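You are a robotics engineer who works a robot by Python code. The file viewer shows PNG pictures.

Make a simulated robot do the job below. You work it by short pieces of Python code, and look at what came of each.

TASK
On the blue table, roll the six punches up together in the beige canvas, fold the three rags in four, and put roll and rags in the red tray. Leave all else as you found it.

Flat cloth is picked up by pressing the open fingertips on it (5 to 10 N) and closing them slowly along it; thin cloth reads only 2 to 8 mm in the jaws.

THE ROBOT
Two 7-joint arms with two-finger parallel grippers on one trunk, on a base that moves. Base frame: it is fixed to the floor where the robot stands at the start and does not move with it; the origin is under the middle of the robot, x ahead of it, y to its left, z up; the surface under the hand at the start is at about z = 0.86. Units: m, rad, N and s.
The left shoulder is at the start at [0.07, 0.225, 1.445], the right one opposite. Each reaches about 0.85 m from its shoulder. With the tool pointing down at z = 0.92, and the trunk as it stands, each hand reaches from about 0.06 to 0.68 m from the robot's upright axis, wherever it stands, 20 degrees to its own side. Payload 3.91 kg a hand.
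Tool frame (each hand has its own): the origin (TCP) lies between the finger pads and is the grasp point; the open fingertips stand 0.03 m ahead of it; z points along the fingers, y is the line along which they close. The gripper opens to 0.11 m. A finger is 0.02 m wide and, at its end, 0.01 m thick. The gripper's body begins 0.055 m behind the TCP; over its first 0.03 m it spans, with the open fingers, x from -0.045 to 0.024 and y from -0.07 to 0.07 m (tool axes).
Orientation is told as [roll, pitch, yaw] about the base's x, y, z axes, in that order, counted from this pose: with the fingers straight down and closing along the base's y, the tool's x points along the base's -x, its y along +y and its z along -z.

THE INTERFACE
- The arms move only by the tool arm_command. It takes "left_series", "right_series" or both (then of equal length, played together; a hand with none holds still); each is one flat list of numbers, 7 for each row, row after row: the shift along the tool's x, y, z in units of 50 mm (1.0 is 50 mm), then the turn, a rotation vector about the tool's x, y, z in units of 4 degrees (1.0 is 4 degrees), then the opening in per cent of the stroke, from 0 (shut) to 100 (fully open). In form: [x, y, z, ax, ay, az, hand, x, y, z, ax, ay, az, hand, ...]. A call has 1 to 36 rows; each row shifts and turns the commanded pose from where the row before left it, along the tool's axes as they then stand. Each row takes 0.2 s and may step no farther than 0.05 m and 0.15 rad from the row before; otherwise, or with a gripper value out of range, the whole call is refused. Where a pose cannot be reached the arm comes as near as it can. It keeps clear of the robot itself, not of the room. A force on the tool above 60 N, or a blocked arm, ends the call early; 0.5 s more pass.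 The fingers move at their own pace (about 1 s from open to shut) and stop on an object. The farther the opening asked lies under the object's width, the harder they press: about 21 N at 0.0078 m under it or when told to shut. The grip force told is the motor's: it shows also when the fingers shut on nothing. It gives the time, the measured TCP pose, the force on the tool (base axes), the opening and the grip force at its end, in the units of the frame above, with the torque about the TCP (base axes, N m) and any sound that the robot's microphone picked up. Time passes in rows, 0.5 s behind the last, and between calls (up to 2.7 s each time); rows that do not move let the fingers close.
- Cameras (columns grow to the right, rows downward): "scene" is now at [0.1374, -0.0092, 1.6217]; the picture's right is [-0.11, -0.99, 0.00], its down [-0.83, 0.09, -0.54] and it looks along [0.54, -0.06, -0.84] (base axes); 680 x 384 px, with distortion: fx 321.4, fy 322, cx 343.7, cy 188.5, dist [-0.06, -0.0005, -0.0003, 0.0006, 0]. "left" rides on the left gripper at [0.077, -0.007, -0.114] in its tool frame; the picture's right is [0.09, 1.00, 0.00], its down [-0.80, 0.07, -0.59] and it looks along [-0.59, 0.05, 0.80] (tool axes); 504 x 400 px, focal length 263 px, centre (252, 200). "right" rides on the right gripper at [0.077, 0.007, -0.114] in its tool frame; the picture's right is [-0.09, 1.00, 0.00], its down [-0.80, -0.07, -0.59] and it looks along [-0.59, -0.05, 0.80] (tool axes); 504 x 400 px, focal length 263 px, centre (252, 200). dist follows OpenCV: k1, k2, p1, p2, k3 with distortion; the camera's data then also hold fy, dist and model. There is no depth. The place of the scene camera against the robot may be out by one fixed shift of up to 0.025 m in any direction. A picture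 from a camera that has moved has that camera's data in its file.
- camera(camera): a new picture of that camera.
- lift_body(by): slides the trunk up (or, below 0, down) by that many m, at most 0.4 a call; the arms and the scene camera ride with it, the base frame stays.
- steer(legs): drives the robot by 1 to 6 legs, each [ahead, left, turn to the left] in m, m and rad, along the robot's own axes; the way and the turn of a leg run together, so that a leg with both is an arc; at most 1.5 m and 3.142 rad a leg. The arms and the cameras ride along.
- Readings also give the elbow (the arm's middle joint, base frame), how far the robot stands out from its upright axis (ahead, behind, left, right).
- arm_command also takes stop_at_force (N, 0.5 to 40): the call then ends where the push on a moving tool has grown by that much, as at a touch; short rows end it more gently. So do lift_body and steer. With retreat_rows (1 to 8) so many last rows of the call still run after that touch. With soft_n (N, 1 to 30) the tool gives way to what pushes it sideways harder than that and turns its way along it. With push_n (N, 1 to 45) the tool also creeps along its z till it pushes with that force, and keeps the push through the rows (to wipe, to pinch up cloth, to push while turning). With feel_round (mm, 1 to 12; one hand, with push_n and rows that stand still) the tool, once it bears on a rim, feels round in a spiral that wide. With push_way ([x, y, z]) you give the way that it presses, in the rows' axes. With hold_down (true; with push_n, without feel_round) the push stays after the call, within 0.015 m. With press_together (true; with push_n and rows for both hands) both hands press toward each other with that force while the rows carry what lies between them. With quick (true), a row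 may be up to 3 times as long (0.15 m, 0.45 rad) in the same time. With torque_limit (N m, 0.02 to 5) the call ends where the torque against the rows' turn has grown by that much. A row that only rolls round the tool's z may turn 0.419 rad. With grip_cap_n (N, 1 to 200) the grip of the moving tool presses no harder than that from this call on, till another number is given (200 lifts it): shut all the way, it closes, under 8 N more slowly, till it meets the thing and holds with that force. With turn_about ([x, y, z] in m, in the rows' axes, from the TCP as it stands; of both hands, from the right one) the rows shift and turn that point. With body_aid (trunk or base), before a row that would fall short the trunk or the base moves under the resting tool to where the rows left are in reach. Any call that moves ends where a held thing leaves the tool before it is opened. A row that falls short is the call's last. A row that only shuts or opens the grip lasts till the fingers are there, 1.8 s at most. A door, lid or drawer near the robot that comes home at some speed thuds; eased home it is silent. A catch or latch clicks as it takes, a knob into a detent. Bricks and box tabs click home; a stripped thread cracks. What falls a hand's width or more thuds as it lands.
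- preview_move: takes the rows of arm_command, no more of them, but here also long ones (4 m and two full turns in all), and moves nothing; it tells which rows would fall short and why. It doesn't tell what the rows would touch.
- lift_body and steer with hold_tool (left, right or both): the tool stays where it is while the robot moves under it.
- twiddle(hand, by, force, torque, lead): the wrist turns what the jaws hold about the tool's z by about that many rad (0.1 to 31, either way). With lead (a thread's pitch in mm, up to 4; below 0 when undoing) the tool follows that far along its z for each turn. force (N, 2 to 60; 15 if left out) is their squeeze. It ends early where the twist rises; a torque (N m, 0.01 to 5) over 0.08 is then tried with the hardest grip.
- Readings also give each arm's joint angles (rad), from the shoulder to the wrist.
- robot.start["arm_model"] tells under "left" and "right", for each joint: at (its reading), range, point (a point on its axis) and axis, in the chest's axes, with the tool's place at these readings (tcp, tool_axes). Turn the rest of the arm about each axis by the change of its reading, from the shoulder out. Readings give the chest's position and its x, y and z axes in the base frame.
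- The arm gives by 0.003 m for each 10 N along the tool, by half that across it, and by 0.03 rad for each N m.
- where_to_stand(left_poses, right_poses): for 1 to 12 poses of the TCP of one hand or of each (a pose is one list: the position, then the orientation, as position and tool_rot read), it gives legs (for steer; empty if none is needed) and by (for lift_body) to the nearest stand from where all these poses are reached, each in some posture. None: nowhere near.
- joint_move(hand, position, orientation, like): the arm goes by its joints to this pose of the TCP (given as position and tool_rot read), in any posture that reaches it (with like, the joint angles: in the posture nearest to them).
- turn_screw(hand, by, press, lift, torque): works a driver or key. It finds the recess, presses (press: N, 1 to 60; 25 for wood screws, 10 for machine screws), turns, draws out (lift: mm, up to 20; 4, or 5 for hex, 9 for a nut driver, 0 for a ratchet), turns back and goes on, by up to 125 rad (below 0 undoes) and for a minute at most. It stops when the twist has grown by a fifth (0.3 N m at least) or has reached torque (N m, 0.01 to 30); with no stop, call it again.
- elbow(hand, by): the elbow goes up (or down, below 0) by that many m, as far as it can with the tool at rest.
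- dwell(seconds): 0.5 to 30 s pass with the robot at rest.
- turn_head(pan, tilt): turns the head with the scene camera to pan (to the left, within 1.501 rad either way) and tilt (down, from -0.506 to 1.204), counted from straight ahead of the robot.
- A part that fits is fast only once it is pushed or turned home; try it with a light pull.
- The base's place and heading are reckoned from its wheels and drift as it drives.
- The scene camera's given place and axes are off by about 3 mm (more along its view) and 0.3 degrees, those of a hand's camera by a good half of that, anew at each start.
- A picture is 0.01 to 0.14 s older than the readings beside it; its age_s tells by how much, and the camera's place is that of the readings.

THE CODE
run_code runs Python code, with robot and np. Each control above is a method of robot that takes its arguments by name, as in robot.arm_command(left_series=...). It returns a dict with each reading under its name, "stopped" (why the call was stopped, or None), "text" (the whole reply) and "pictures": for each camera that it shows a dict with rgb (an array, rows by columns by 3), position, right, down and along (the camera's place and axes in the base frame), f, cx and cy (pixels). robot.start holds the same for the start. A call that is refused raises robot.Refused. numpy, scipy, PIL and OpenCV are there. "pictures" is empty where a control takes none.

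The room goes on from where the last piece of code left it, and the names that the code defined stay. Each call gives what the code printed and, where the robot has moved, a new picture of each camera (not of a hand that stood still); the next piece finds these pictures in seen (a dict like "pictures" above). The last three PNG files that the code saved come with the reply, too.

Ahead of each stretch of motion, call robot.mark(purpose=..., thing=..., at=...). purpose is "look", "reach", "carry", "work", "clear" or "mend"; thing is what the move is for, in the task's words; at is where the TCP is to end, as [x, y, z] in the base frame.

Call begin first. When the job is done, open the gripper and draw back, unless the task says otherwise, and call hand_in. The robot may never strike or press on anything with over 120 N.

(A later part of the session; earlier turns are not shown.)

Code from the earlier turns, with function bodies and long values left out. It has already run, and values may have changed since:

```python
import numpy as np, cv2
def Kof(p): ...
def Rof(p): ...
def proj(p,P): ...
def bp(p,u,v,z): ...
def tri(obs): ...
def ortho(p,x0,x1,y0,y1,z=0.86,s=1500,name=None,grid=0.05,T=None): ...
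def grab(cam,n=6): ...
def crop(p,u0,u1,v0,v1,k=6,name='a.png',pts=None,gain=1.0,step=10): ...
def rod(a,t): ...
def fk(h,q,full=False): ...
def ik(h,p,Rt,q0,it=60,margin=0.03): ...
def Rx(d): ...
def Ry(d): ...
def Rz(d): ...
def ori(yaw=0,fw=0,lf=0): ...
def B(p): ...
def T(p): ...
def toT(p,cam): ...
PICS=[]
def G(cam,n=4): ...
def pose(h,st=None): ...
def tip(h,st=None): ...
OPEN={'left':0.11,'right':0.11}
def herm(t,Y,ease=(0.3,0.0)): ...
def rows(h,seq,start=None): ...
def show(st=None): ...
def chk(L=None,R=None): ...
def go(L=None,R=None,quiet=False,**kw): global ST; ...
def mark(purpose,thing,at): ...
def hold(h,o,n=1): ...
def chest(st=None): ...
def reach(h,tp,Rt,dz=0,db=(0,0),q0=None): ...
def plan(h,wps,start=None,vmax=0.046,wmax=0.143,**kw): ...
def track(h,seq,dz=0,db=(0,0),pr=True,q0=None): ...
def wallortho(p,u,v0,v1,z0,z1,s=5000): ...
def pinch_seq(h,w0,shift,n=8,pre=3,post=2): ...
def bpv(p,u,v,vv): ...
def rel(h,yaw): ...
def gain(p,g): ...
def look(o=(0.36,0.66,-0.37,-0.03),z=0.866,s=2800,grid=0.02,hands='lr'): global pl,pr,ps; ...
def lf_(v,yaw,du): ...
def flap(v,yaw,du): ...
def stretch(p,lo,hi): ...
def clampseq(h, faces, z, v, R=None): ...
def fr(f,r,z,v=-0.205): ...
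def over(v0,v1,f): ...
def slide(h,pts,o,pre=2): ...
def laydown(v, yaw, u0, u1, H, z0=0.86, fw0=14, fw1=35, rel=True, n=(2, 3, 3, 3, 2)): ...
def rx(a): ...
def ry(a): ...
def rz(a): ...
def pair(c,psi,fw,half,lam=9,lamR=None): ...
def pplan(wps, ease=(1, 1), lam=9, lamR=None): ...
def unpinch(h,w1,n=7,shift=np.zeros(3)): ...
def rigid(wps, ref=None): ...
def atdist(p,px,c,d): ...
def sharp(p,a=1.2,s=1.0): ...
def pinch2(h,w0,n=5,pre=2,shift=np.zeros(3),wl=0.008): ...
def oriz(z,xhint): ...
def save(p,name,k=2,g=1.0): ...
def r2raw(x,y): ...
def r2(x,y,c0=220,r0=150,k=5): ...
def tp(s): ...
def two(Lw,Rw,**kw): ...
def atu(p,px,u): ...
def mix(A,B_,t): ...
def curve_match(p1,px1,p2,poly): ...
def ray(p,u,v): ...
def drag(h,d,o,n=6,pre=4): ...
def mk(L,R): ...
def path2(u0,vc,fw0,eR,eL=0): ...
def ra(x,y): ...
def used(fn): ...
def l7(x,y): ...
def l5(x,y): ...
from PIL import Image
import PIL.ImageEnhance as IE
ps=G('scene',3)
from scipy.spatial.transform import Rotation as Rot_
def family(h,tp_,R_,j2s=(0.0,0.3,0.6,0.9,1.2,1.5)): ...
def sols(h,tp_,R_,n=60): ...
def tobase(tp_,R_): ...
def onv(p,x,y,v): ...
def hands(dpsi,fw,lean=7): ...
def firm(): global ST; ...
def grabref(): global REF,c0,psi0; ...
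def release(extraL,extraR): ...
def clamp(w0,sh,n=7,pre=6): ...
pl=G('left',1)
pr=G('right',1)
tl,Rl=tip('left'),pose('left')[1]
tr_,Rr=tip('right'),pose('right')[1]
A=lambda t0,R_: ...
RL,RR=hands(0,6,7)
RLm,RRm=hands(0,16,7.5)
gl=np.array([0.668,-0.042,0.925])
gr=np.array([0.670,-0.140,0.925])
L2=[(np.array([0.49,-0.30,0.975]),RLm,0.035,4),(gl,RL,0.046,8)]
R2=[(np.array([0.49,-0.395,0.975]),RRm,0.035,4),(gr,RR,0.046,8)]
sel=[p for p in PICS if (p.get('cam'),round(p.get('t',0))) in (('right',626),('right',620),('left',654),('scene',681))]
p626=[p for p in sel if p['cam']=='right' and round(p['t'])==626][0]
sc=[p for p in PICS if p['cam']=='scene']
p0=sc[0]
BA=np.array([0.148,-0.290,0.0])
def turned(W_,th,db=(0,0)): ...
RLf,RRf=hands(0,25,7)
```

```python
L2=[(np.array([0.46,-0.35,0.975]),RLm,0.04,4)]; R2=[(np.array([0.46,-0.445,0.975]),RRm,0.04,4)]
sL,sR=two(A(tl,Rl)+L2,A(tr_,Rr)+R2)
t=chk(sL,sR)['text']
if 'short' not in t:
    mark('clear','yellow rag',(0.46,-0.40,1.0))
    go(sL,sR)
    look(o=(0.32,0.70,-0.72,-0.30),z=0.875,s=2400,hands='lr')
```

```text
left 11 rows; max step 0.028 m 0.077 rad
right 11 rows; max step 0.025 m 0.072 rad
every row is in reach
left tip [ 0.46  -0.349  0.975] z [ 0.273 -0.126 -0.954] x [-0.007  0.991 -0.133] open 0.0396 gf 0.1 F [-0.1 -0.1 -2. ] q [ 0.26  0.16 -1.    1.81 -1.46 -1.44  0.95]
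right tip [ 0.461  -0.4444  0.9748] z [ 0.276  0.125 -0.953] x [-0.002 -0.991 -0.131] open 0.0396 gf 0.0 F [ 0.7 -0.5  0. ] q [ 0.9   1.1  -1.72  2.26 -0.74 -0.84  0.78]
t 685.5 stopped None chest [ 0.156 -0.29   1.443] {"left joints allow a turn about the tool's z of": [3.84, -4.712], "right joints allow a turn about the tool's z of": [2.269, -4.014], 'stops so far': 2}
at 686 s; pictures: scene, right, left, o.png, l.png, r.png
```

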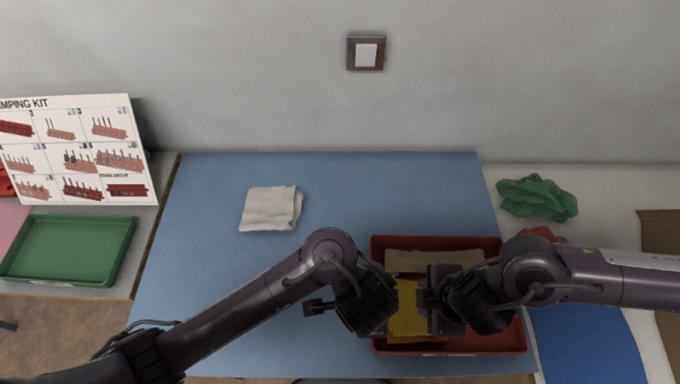

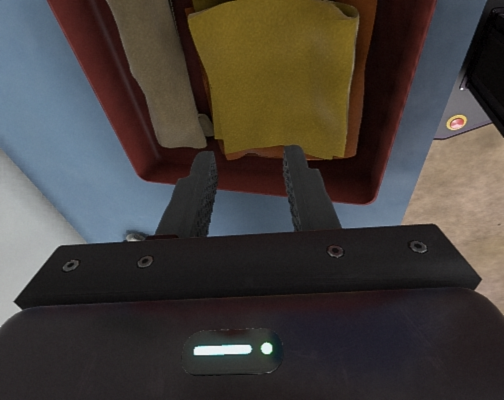

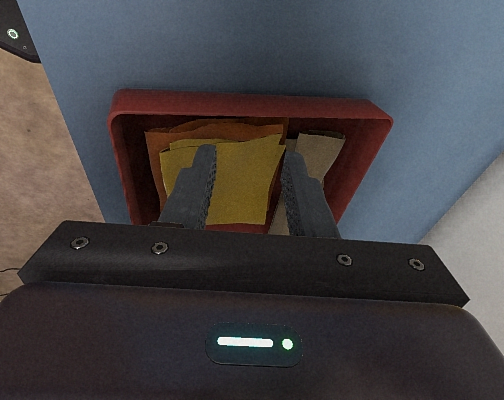

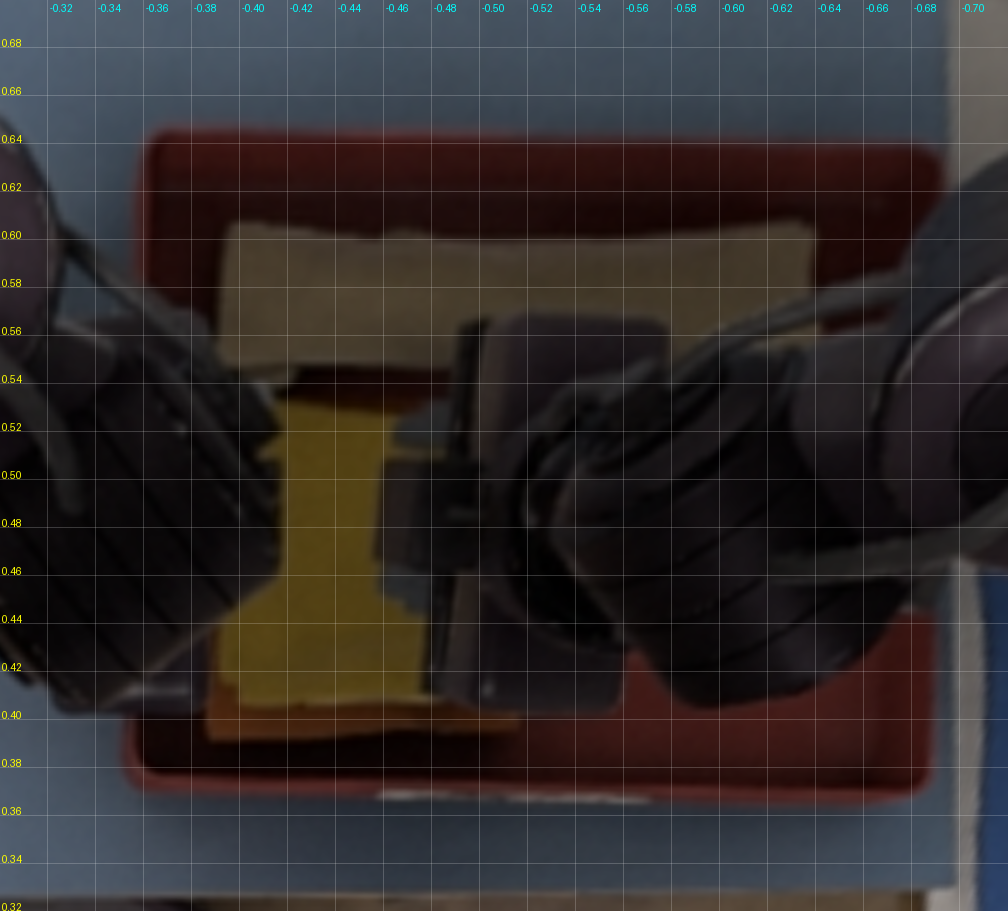

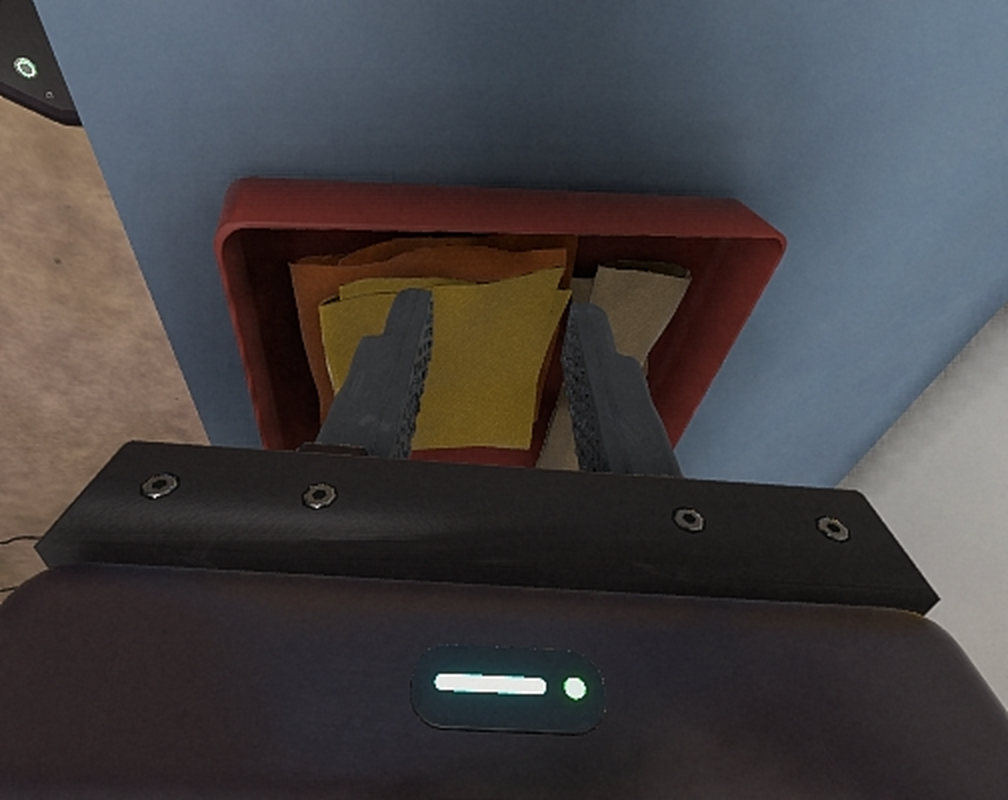

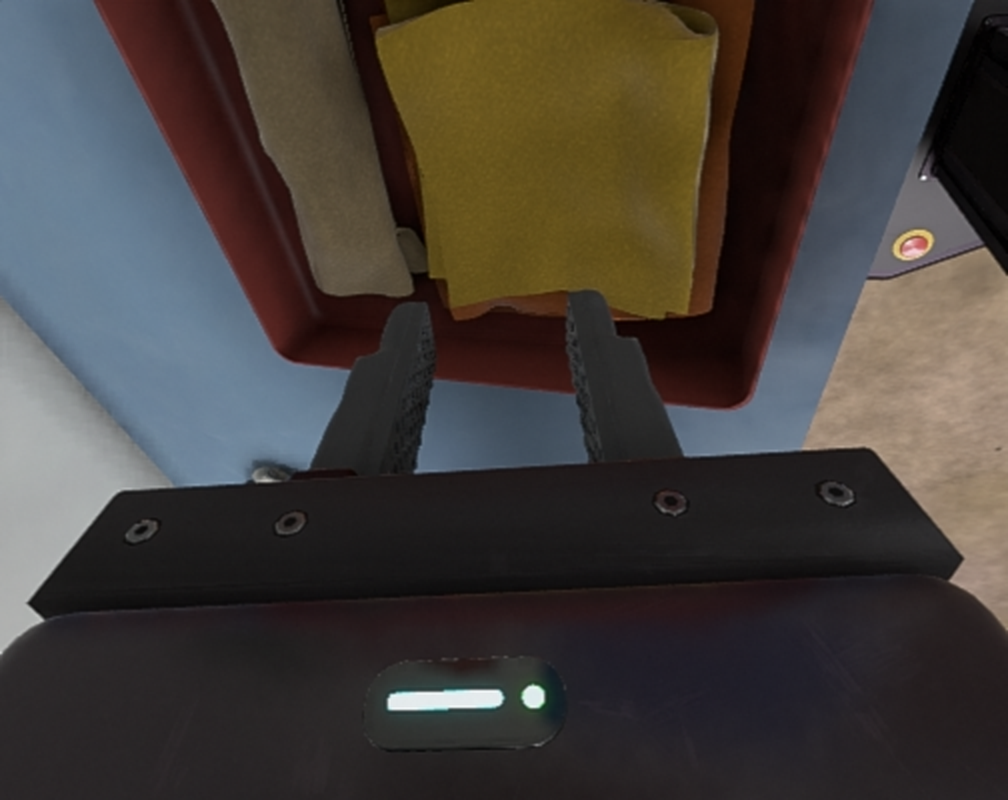

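```python
mark('reach','white rag',(0.669,-0.09,0.895))
ST=robot.steer(legs=[[0.0,0.15,0.0]]); show()
Lw=[(gl,RL,0.046,8)]; Rw=[(gr,RR,0.046,8)]
sL,sR=two(Lw,Rw)
t=chk(sL,sR)['text']
for h,s in (('left',sL),('right',sR)): print(np.round(np.array(track(h,s,pr=False))[[0,2,4,-1]],2))
ok=all(np.array(track(h,s,pr=False))[:,5].min()>-1.6 for h,s in (('left',sL),('right',sR)))
if 'short' not in t and ok:
    go(sL,sR)
look(o=(0.32,0.85,-0.72,0.05),z=0.87,s=1400,hands='lr')
```

```text
left tip [ 0.4602 -0.194   0.9745] z [ 0.273 -0.127 -0.954] x [-0.004  0.991 -0.133] open 0.0396 gf 0.1 F [-1.2 -0.9 -1.9] q [ 0.26  0.16 -1.01  1.81 -1.46 -1.44  0.95]
right tip [ 0.4611 -0.2899  0.975 ] z [ 0.276  0.122 -0.953] x [-0.006 -0.992 -0.129] open 0.0396 gf 0.0 F [ 0.9 -0.7  1.2] q [ 0.9   1.1  -1.72  2.26 -0.74 -0.84  0.78]
t 687.5 stopped None chest [ 0.157 -0.134  1.443] {'stops so far': 2}
left 8 rows; max step 0.041 m 0.024 rad
right 8 rows; max step 0.041 m 0.024 rad
every row is in reach
[[ 0.32  0.21 -0.99  1.79 -1.43 -1.34  0.91  0.09]
 [ 0.42  0.31 -0.94  1.7  -1.34 -1.13  0.75  0.03]
 [ 0.52  0.37 -0.87  1.52 -1.28 -0.95  0.54  0.03]
 [ 0.66  0.35 -0.84  1.2  -1.24 -0.8   0.32  0.01]]
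[[ 0.93  0.99 -1.68  2.18 -0.86 -0.79  0.88  0.07]
 [ 0.98  0.76 -1.61  1.92 -1.01 -0.67  0.95  0.06]
 [ 1.02  0.51 -1.57  1.58 -1.06 -0.54  0.9   0.03]
 [ 1.07  0.21 -1.56  1.09 -1.08 -0.37  0.76  0.03]]
left tip [ 0.6676 -0.0434  0.9247] z [ 0.105 -0.118 -0.987] x [-0.002  0.993 -0.119] open 0.0458 gf 0.1 F [-1.  -0.2  0.4] q [ 0.51  0.25 -0.56  1.23 -1.27 -1.03  0.16]
right tip [ 0.6698 -0.1411  0.9254] z [ 0.105  0.125 -0.987] x [-0.004 -0.992 -0.126] open 0.0456 gf 0.1 F [0.6 0.1 0.6] q [ 1.07  0.23 -1.54  1.14 -1.08 -0.39  0.77]
t 690.5 stopped None chest [ 0.159 -0.134  1.443] {"left joints allow a turn about the tool's z of": [4.189, -4.014], "right joints allow a turn about the tool's z of": [4.014, -4.363], 'stops so far': 2}
at 691 s; pictures: scene, right, left, o.png, l.png, r.png
```

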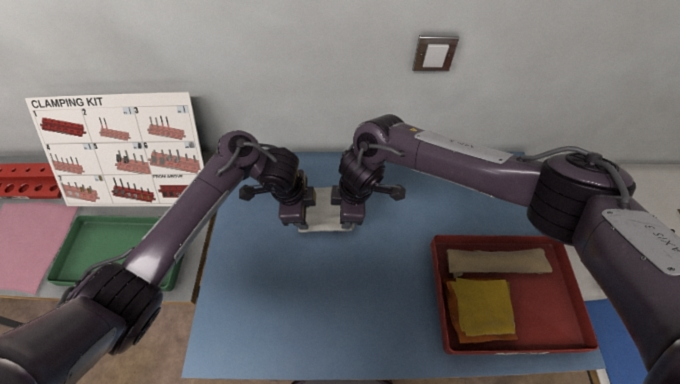

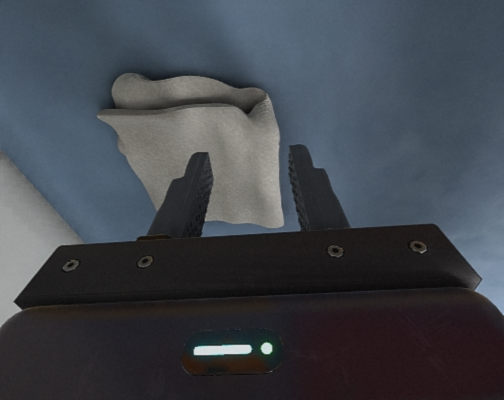

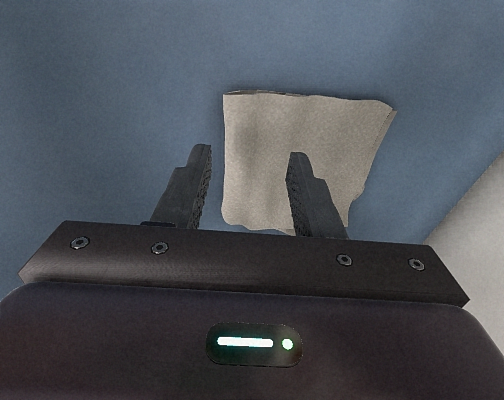

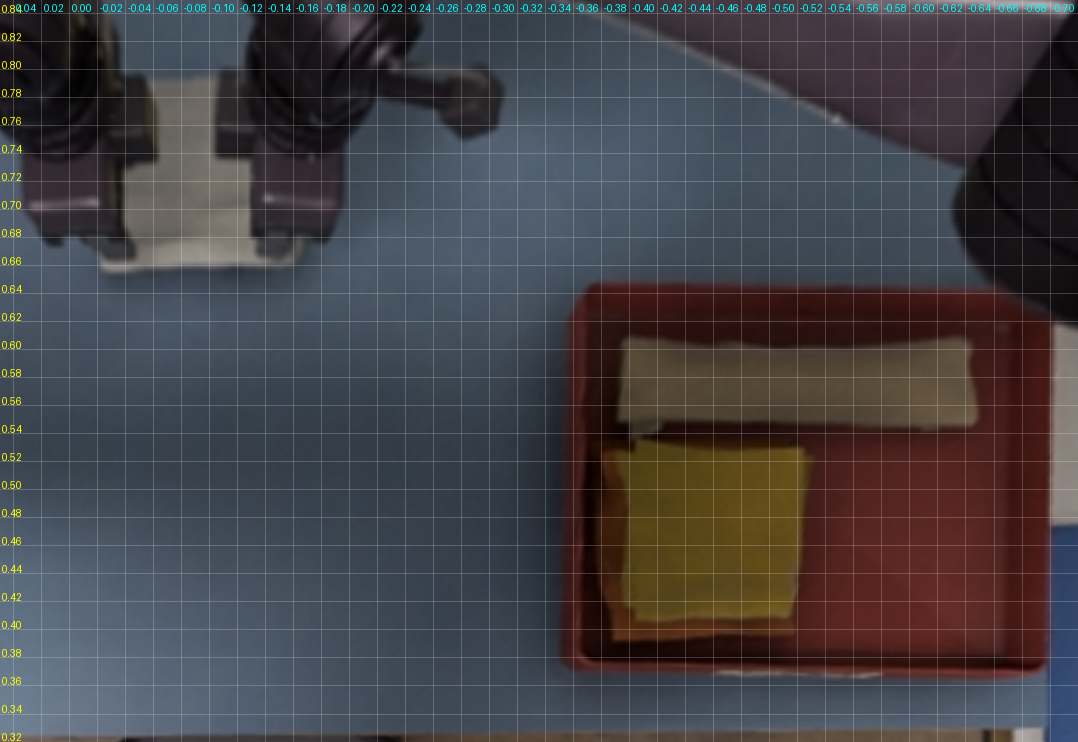

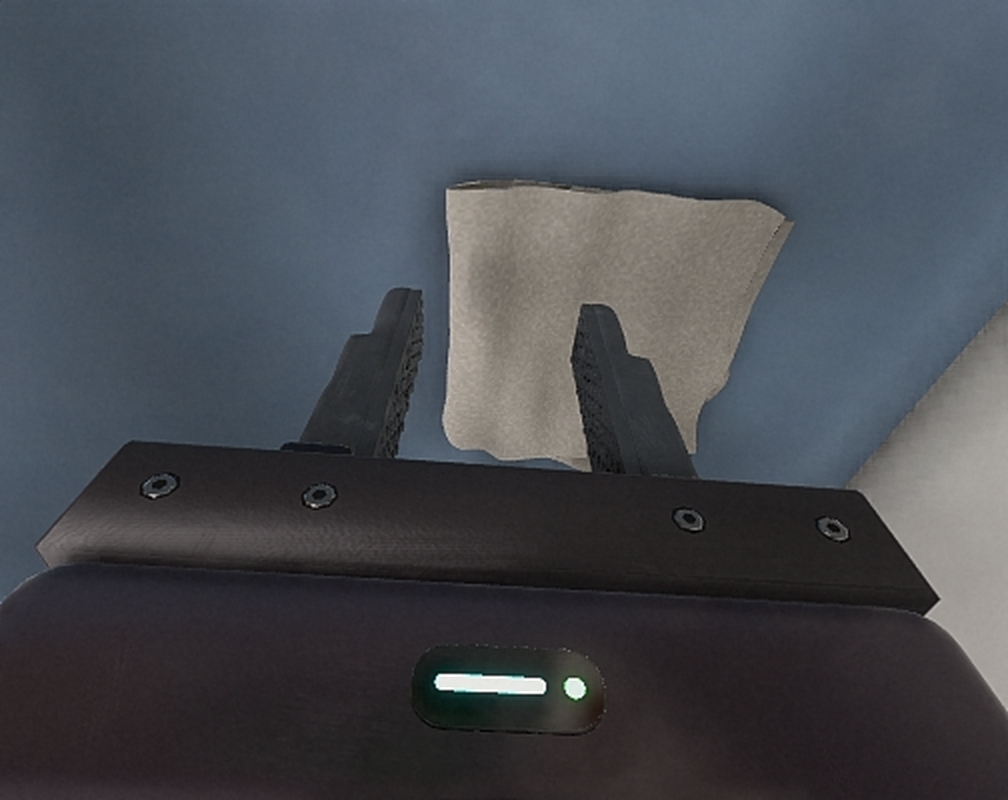

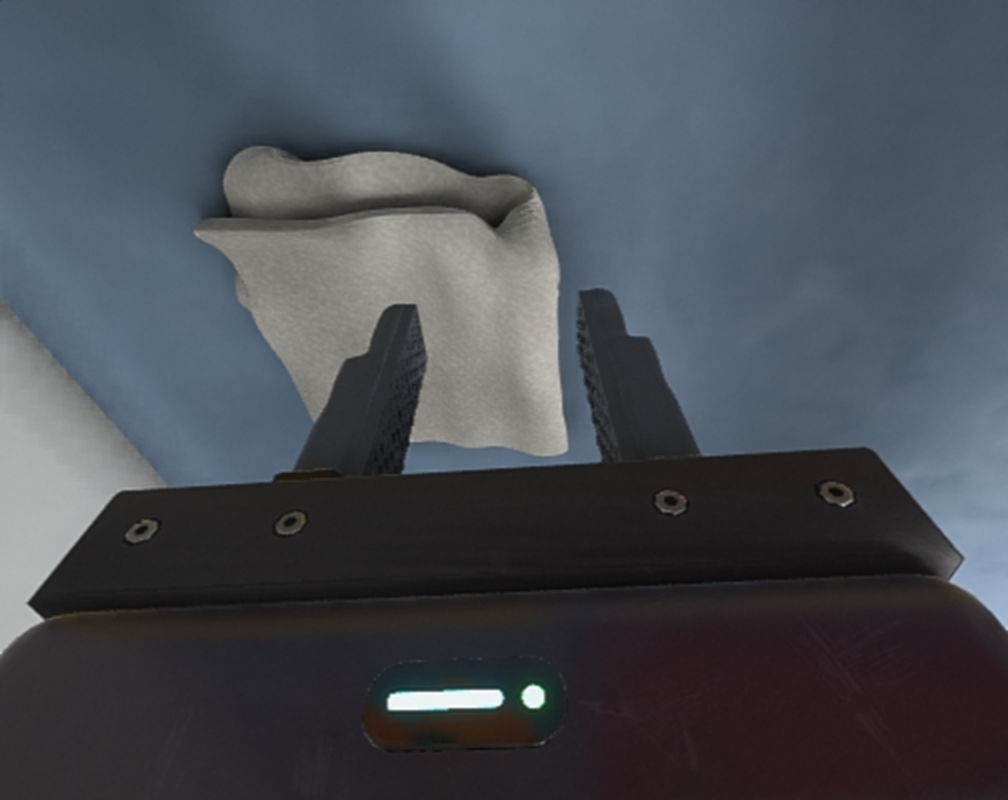

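```python
Image.fromarray(pl['rgb'][75:245,205:410]).resize((1230,1020),Image.BICUBIC).save('l.png');IE.Brightness(Image.fromarray(pr['rgb'][60:240,85:300]).resize((1290,1080),Image.BICUBIC)).enhance(1.4).save('r.png')
print('FL corner',tri([(pl,223.5,94),(pr,283,226)]))
print('RR top',tri([(pl,347,226),(pr,98,116)]))
for p,pts in ((pl,[(447,188),(450,240),(450,300),(447,380),(445,425),(785,217),(793,222)]),(pr,[(533,185),(550,230),(558,280),(558,350),(265,146),(228,170)])):
    for x,y in pts: print((x,y),[np.round(bp(p,x/2,y/2,z),3) for z in (0.865,0.875)])
```

```text
FL corner (array([ 0.6524, -0.0225,  0.8771]), [array([2.9, 0.3]), array([ 1.9, -0. ])])
RR top (array([ 0.7891, -0.1561,  0.8819]), [array([1.3, 0.7]), array([ 2.2, -0.7])])
(447, 188) [array([ 0.651, -0.027,  0.865]), array([ 0.65 , -0.023,  0.875])]
(450, 240) [array([ 0.652, -0.048,  0.865]), array([ 0.652, -0.042,  0.875])]
(450, 300) [array([ 0.653, -0.075,  0.865]), array([ 0.653, -0.068,  0.875])]
(447, 380) [array([ 0.653, -0.12 ,  0.865]), array([ 0.653, -0.112,  0.875])]
(445, 425) [array([ 0.653, -0.152,  0.865]), array([ 0.653, -0.142,  0.875])]
(785, 217) [array([ 0.786, -0.03 ,  0.865]), array([ 0.779, -0.026,  0.875])]
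(793, 222) [array([ 0.791, -0.032,  0.865]), array([ 0.783, -0.028,  0.875])]
(533, 185) [array([ 0.664, -0.158,  0.865]), array([ 0.663, -0.162,  0.875])]
(550, 230) [array([ 0.658, -0.14 ,  0.865]), array([ 0.658, -0.145,  0.875])]
(558, 280) [array([ 0.656, -0.118,  0.865]), array([ 0.655, -0.124,  0.875])]
(558, 350) [array([ 0.657, -0.081,  0.865]), array([ 0.656, -0.089,  0.875])]
(265, 146) [array([ 0.76 , -0.179,  0.865]), array([ 0.754, -0.182,  0.875])]
(228, 170) [array([ 0.778, -0.172,  0.865]), array([ 0.772, -0.175,  0.875])]
at 691 s; pictures: l.png, r.png
```

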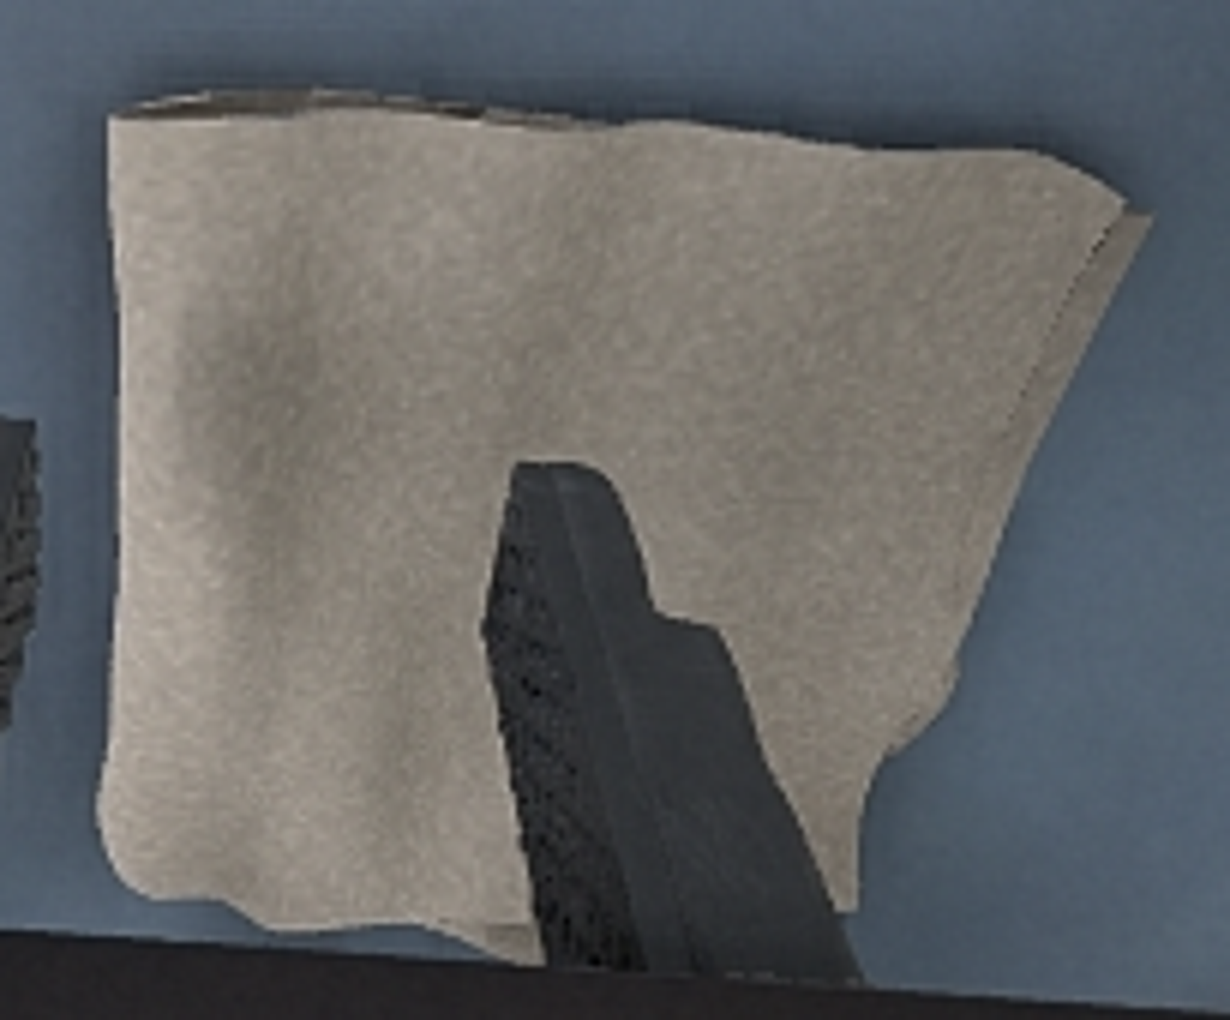

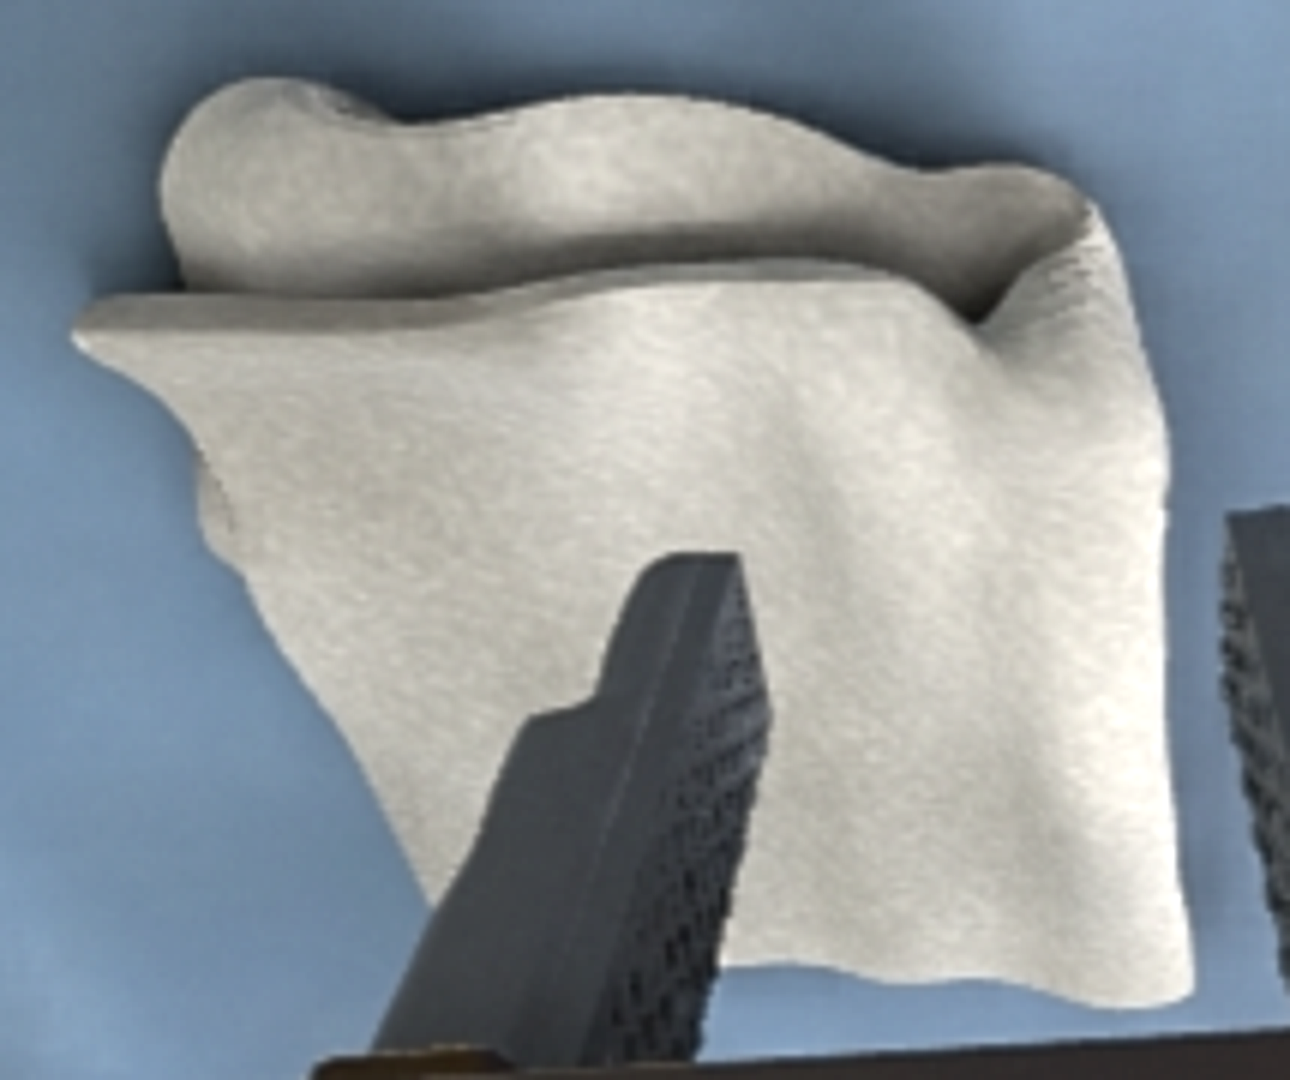

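```python
Ls=[p for p in PICS if p['cam']=='left' and 380<p['t']<560]
print([(round(p['t']),np.round(p['position'],2).tolist()) for p in Ls])
W_=6; H_=(len(Ls)+W_-1)//W_
from PIL import ImageDraw
sheet=Image.new('RGB',(W_*252,H_*130))
for i,p in enumerate(Ls):
    im=Image.fromarray(p['rgb'][0:260]).resize((252,130)); ImageDraw.Draw(im).text((2,2),str(round(p['t'])),fill=(255,255,0)); sheet.paste(im,((i%W_)*252,(i//W_)*130))
sheet.save('a.png')
```

```text
[(380, [0.5, -0.1, 1.29]), (386, [0.67, 0.02, 1.26]), (393, [0.49, 0.02, 1.09]), (398, [0.56, 0.05, 0.99]), (402, [0.69, -0.01, 1.12]), (404, [0.71, -0.16, 1.0]), (415, [0.71, -0.17, 0.99]), (420, [0.74, -0.09, 1.09]), (424, [0.6, -0.09, 0.98]), (427, [0.56, -0.05, 1.06]), (430, [0.62, 0.16, 1.06]), (432, [0.67, 0.14, 1.02]), (434, [0.67, 0.14, 1.02]), (439, [0.57, 0.05, 1.43]), (439, [0.57, 0.05, 1.43]), (456, [0.63, 0.02, 1.33]), (460, [0.46, 0.02, 1.15]), (467, [0.56, 0.04, 1.01]), (474, [0.69, 0.02, 1.11]), (479, [0.57, -0.08, 1.01]), (481, [0.68, -0.12, 1.05]), (490, [0.68, -0.16, 1.0]), (498, [0.73, 0.04, 1.11]), (498, [0.73, 0.04, 1.11]), (502, [0.59, 0.03, 0.98]), (508, [0.57, 0.05, 1.0]), (526, [0.57, 0.05, 1.0]), (526, [0.57, 0.05, 1.0]), (533, [0.57, 0.05, 1.0]), (542, [0.49, -0.16, 1.03]), (542, [0.49, -0.16, 1.03]), (547, [0.6, -0.21, 1.01]), (550, [0.6, -0.21, 1.01]), (555, [0.57, 0.0, 1.28]), (560, [0.43, 0.0, 1.11])]
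at 691 s; pictures: a.png
```

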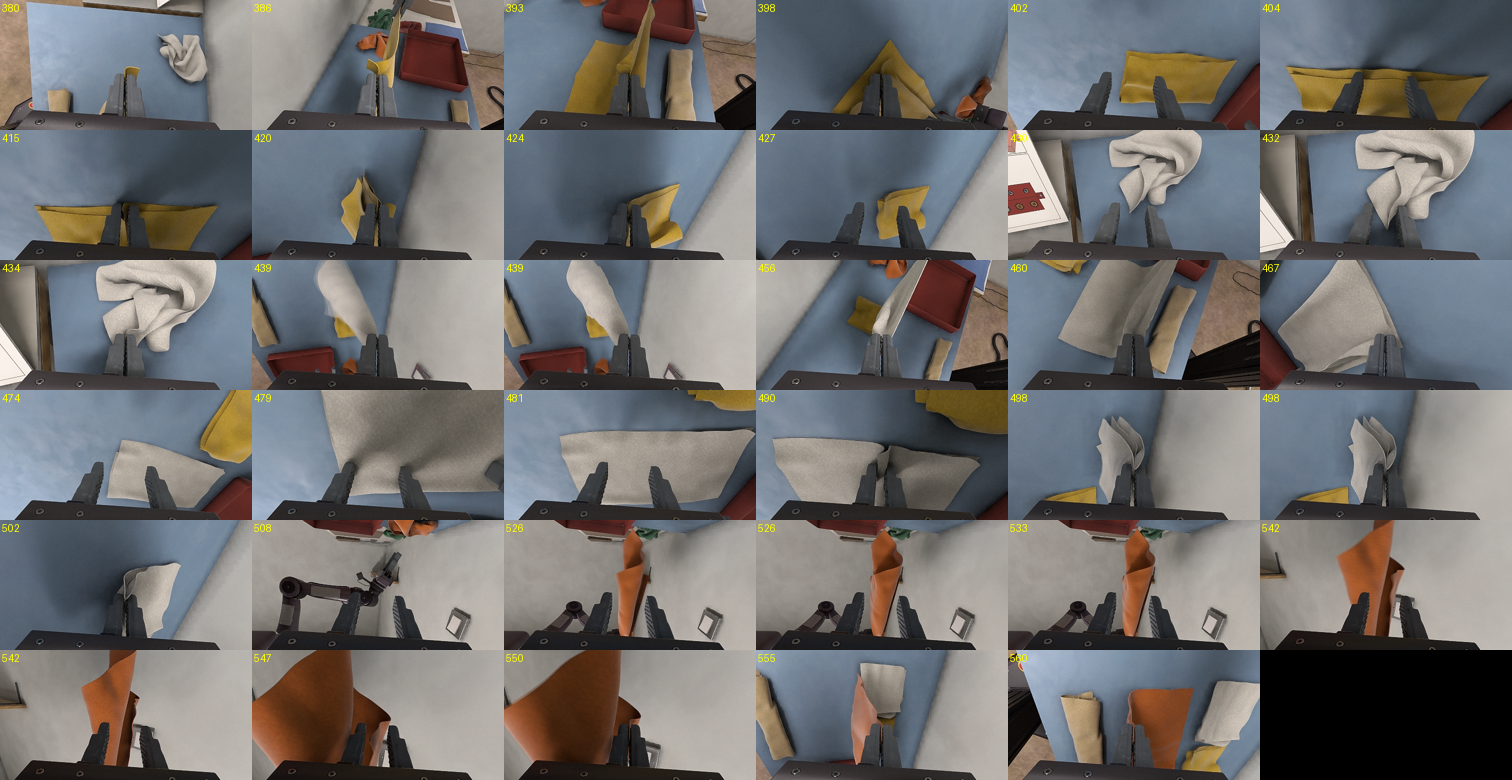

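```python
for nm,t_,box in (('a.png',498,(170,30,330,200)),('b.png',502,(210,60,390,230)),('c.png',490,(150,70,330,200))):
    p=[q for q in Ls if round(q['t'])==t_][0]
    im=Image.fromarray(p['rgb']).crop(box); im=im.resize((im.width*6,im.height*6),Image.BICUBIC); IE.Contrast(im).enhance(1.4).save(nm)
```

```text
at 691 s; pictures: a.png, b.png, c.png
```

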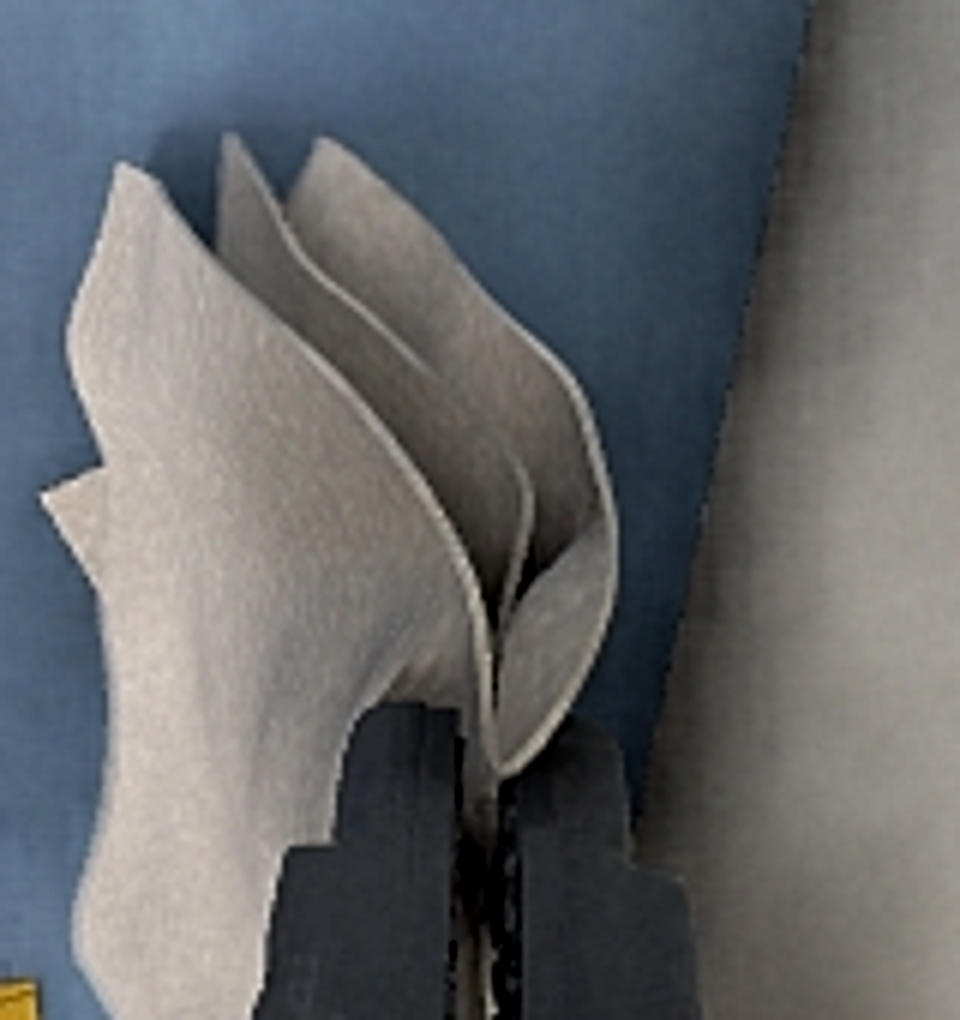

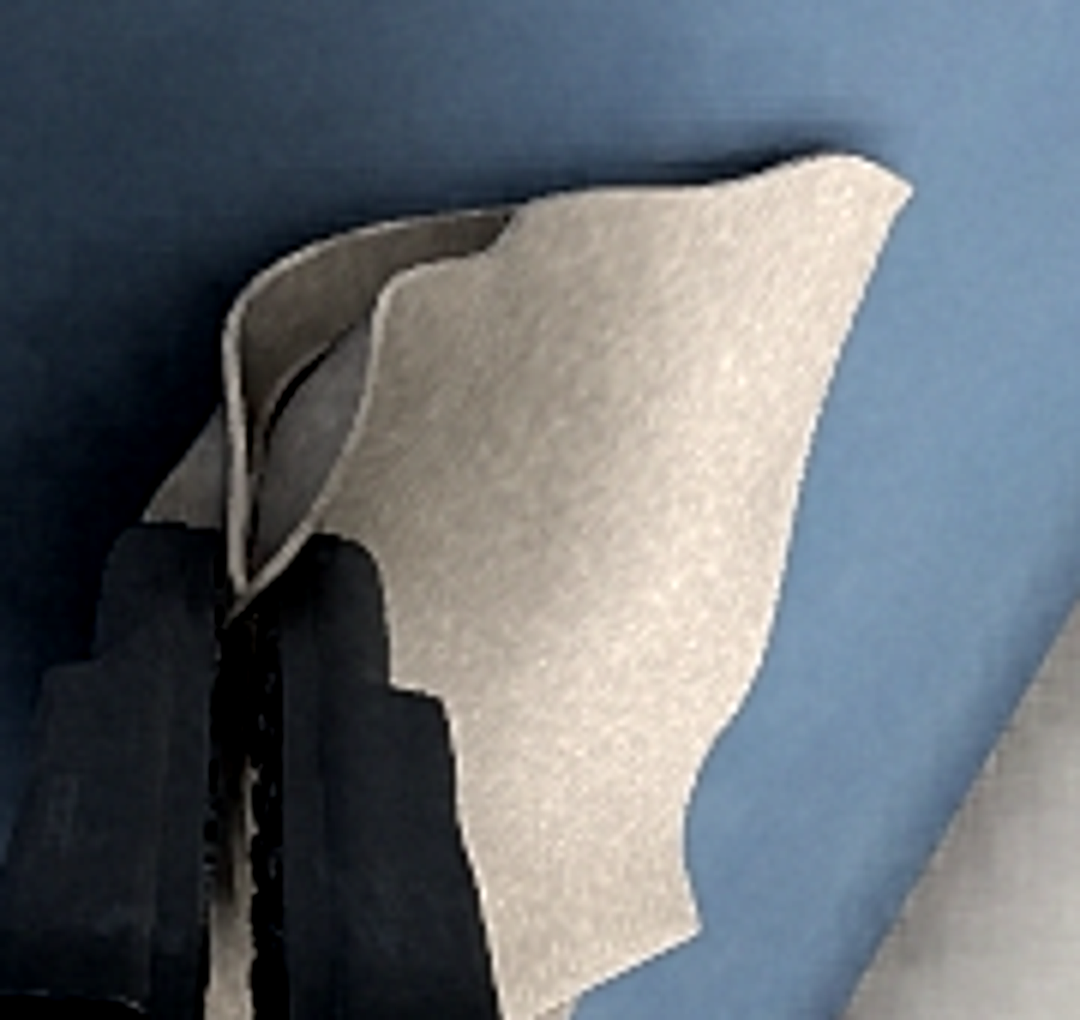

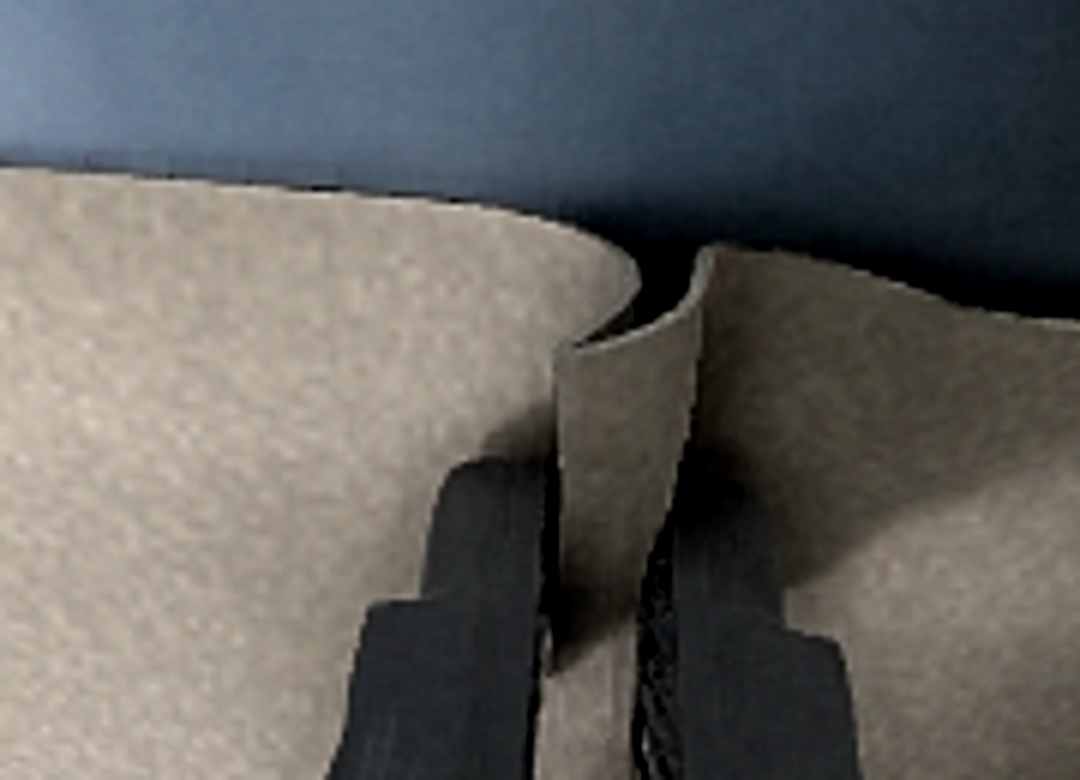

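```python
gl=np.array([0.668,-0.056,0.870]); gr=np.array([0.672,-0.146,0.870])
RL,RR=hands(0,6,7.5)
sL,sR=two([(gl+np.array([0,0,0.028]),RL,0.046,2),(gl,RL,0.046,2)],[(gr+np.array([0,0,0.028]),RR,0.046,2),(gr,RR,0.046,2)])
t=chk(sL,sR)['text']
if 'short' not in t:
    go(sL,sR,quiet=True)
    S=[]
    for h in ('left','right'):
        s=pinch2(h,0.046,n=8,pre=6,shift=np.array([0.014,0,0]),wl=0.013); last=s[-1]
        S.append(s[:-3]+[(last[0],last[1],0.007),(last[0],last[1],0.007)])
    go(S[0],S[1],push_n=10)
    ST=robot.arm_command(left_series=[0]*14,right_series=[0]*14); OPEN['left']=0.0; OPEN['right']=0.0; show()
    pl=G('left',1); pr=G('right',1)
    Image.fromarray(pl['rgb'][60:260,150:450]).resize((1200,800),Image.BICUBIC).save('l.png');IE.Brightness(Image.fromarray(pr['rgb'][60:260,50:350]).resize((1200,800),Image.BICUBIC)).enhance(1.3).save('r.png')
```

```text
left 4 rows; max step 0.016 m 0.007 rad
right 4 rows; max step 0.016 m 0.004 rad
every row is in reach
left tip [ 0.6858 -0.0585  0.8655] z [ 0.111 -0.133 -0.985] x [ 0.002  0.991 -0.134] open 0.0046 gf 7.2 F [-2.2 -0.4  0.7] q [ 0.56  0.21 -0.7   0.99 -0.96 -0.88 -0.08]
right tip [ 0.6888 -0.1432  0.863 ] z [ 0.111  0.133 -0.985] x [ 0.007 -0.991 -0.133] open 0.0121 gf 0.0 F [-1.7  0.5  4.8] q [ 1.    0.11 -1.6   0.82 -0.92 -0.3   0.58]
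t 696.0 stopped stopped in row 16 (right hand): the held thing left the tool; the commanded pose is now the measured one chest [ 0.159 -0.133  1.443] {"left joints allow a turn about the tool's z of": [2.793, -2.618], "right joints allow a turn about the tool's z of": [2.618, -2.967], 'stops so far': 2, 'stopped in row 16 (right hand)': 'the held thing left the tool; the commanded pose is now the measured one'}
left tip [ 0.6854 -0.0587  0.8654] z [ 0.112 -0.135 -0.984] x [ 0.002  0.991 -0.136] open 0.0046 gf 7.1 F [-1.4 -0.3  0.8] q [ 0.56  0.21 -0.7   0.99 -0.95 -0.88 -0.08]
right tip [ 0.6884 -0.143   0.8638] z [ 0.114  0.134 -0.984] x [ 0.008 -0.991 -0.134] open 0.0043 gf 21.2 F [0.1 0.9 4.3] q [ 1.    0.12 -1.6   0.84 -0.92 -0.31  0.58]
t 701.3 stopped None chest [ 0.159 -0.133  1.443] {'left_mean force': [-1.17, -0.82, 0.73], 'right_mean force': [-0.23, 0.9, 4.23], "left joints allow a turn about the tool's z of": [2.793, -2.618], "right joints allow a turn about the tool's z of": [2.618, -2.967], 'stops so far': 2}
at 701 s; pictures: scene, right, left, l.png, r.png
```

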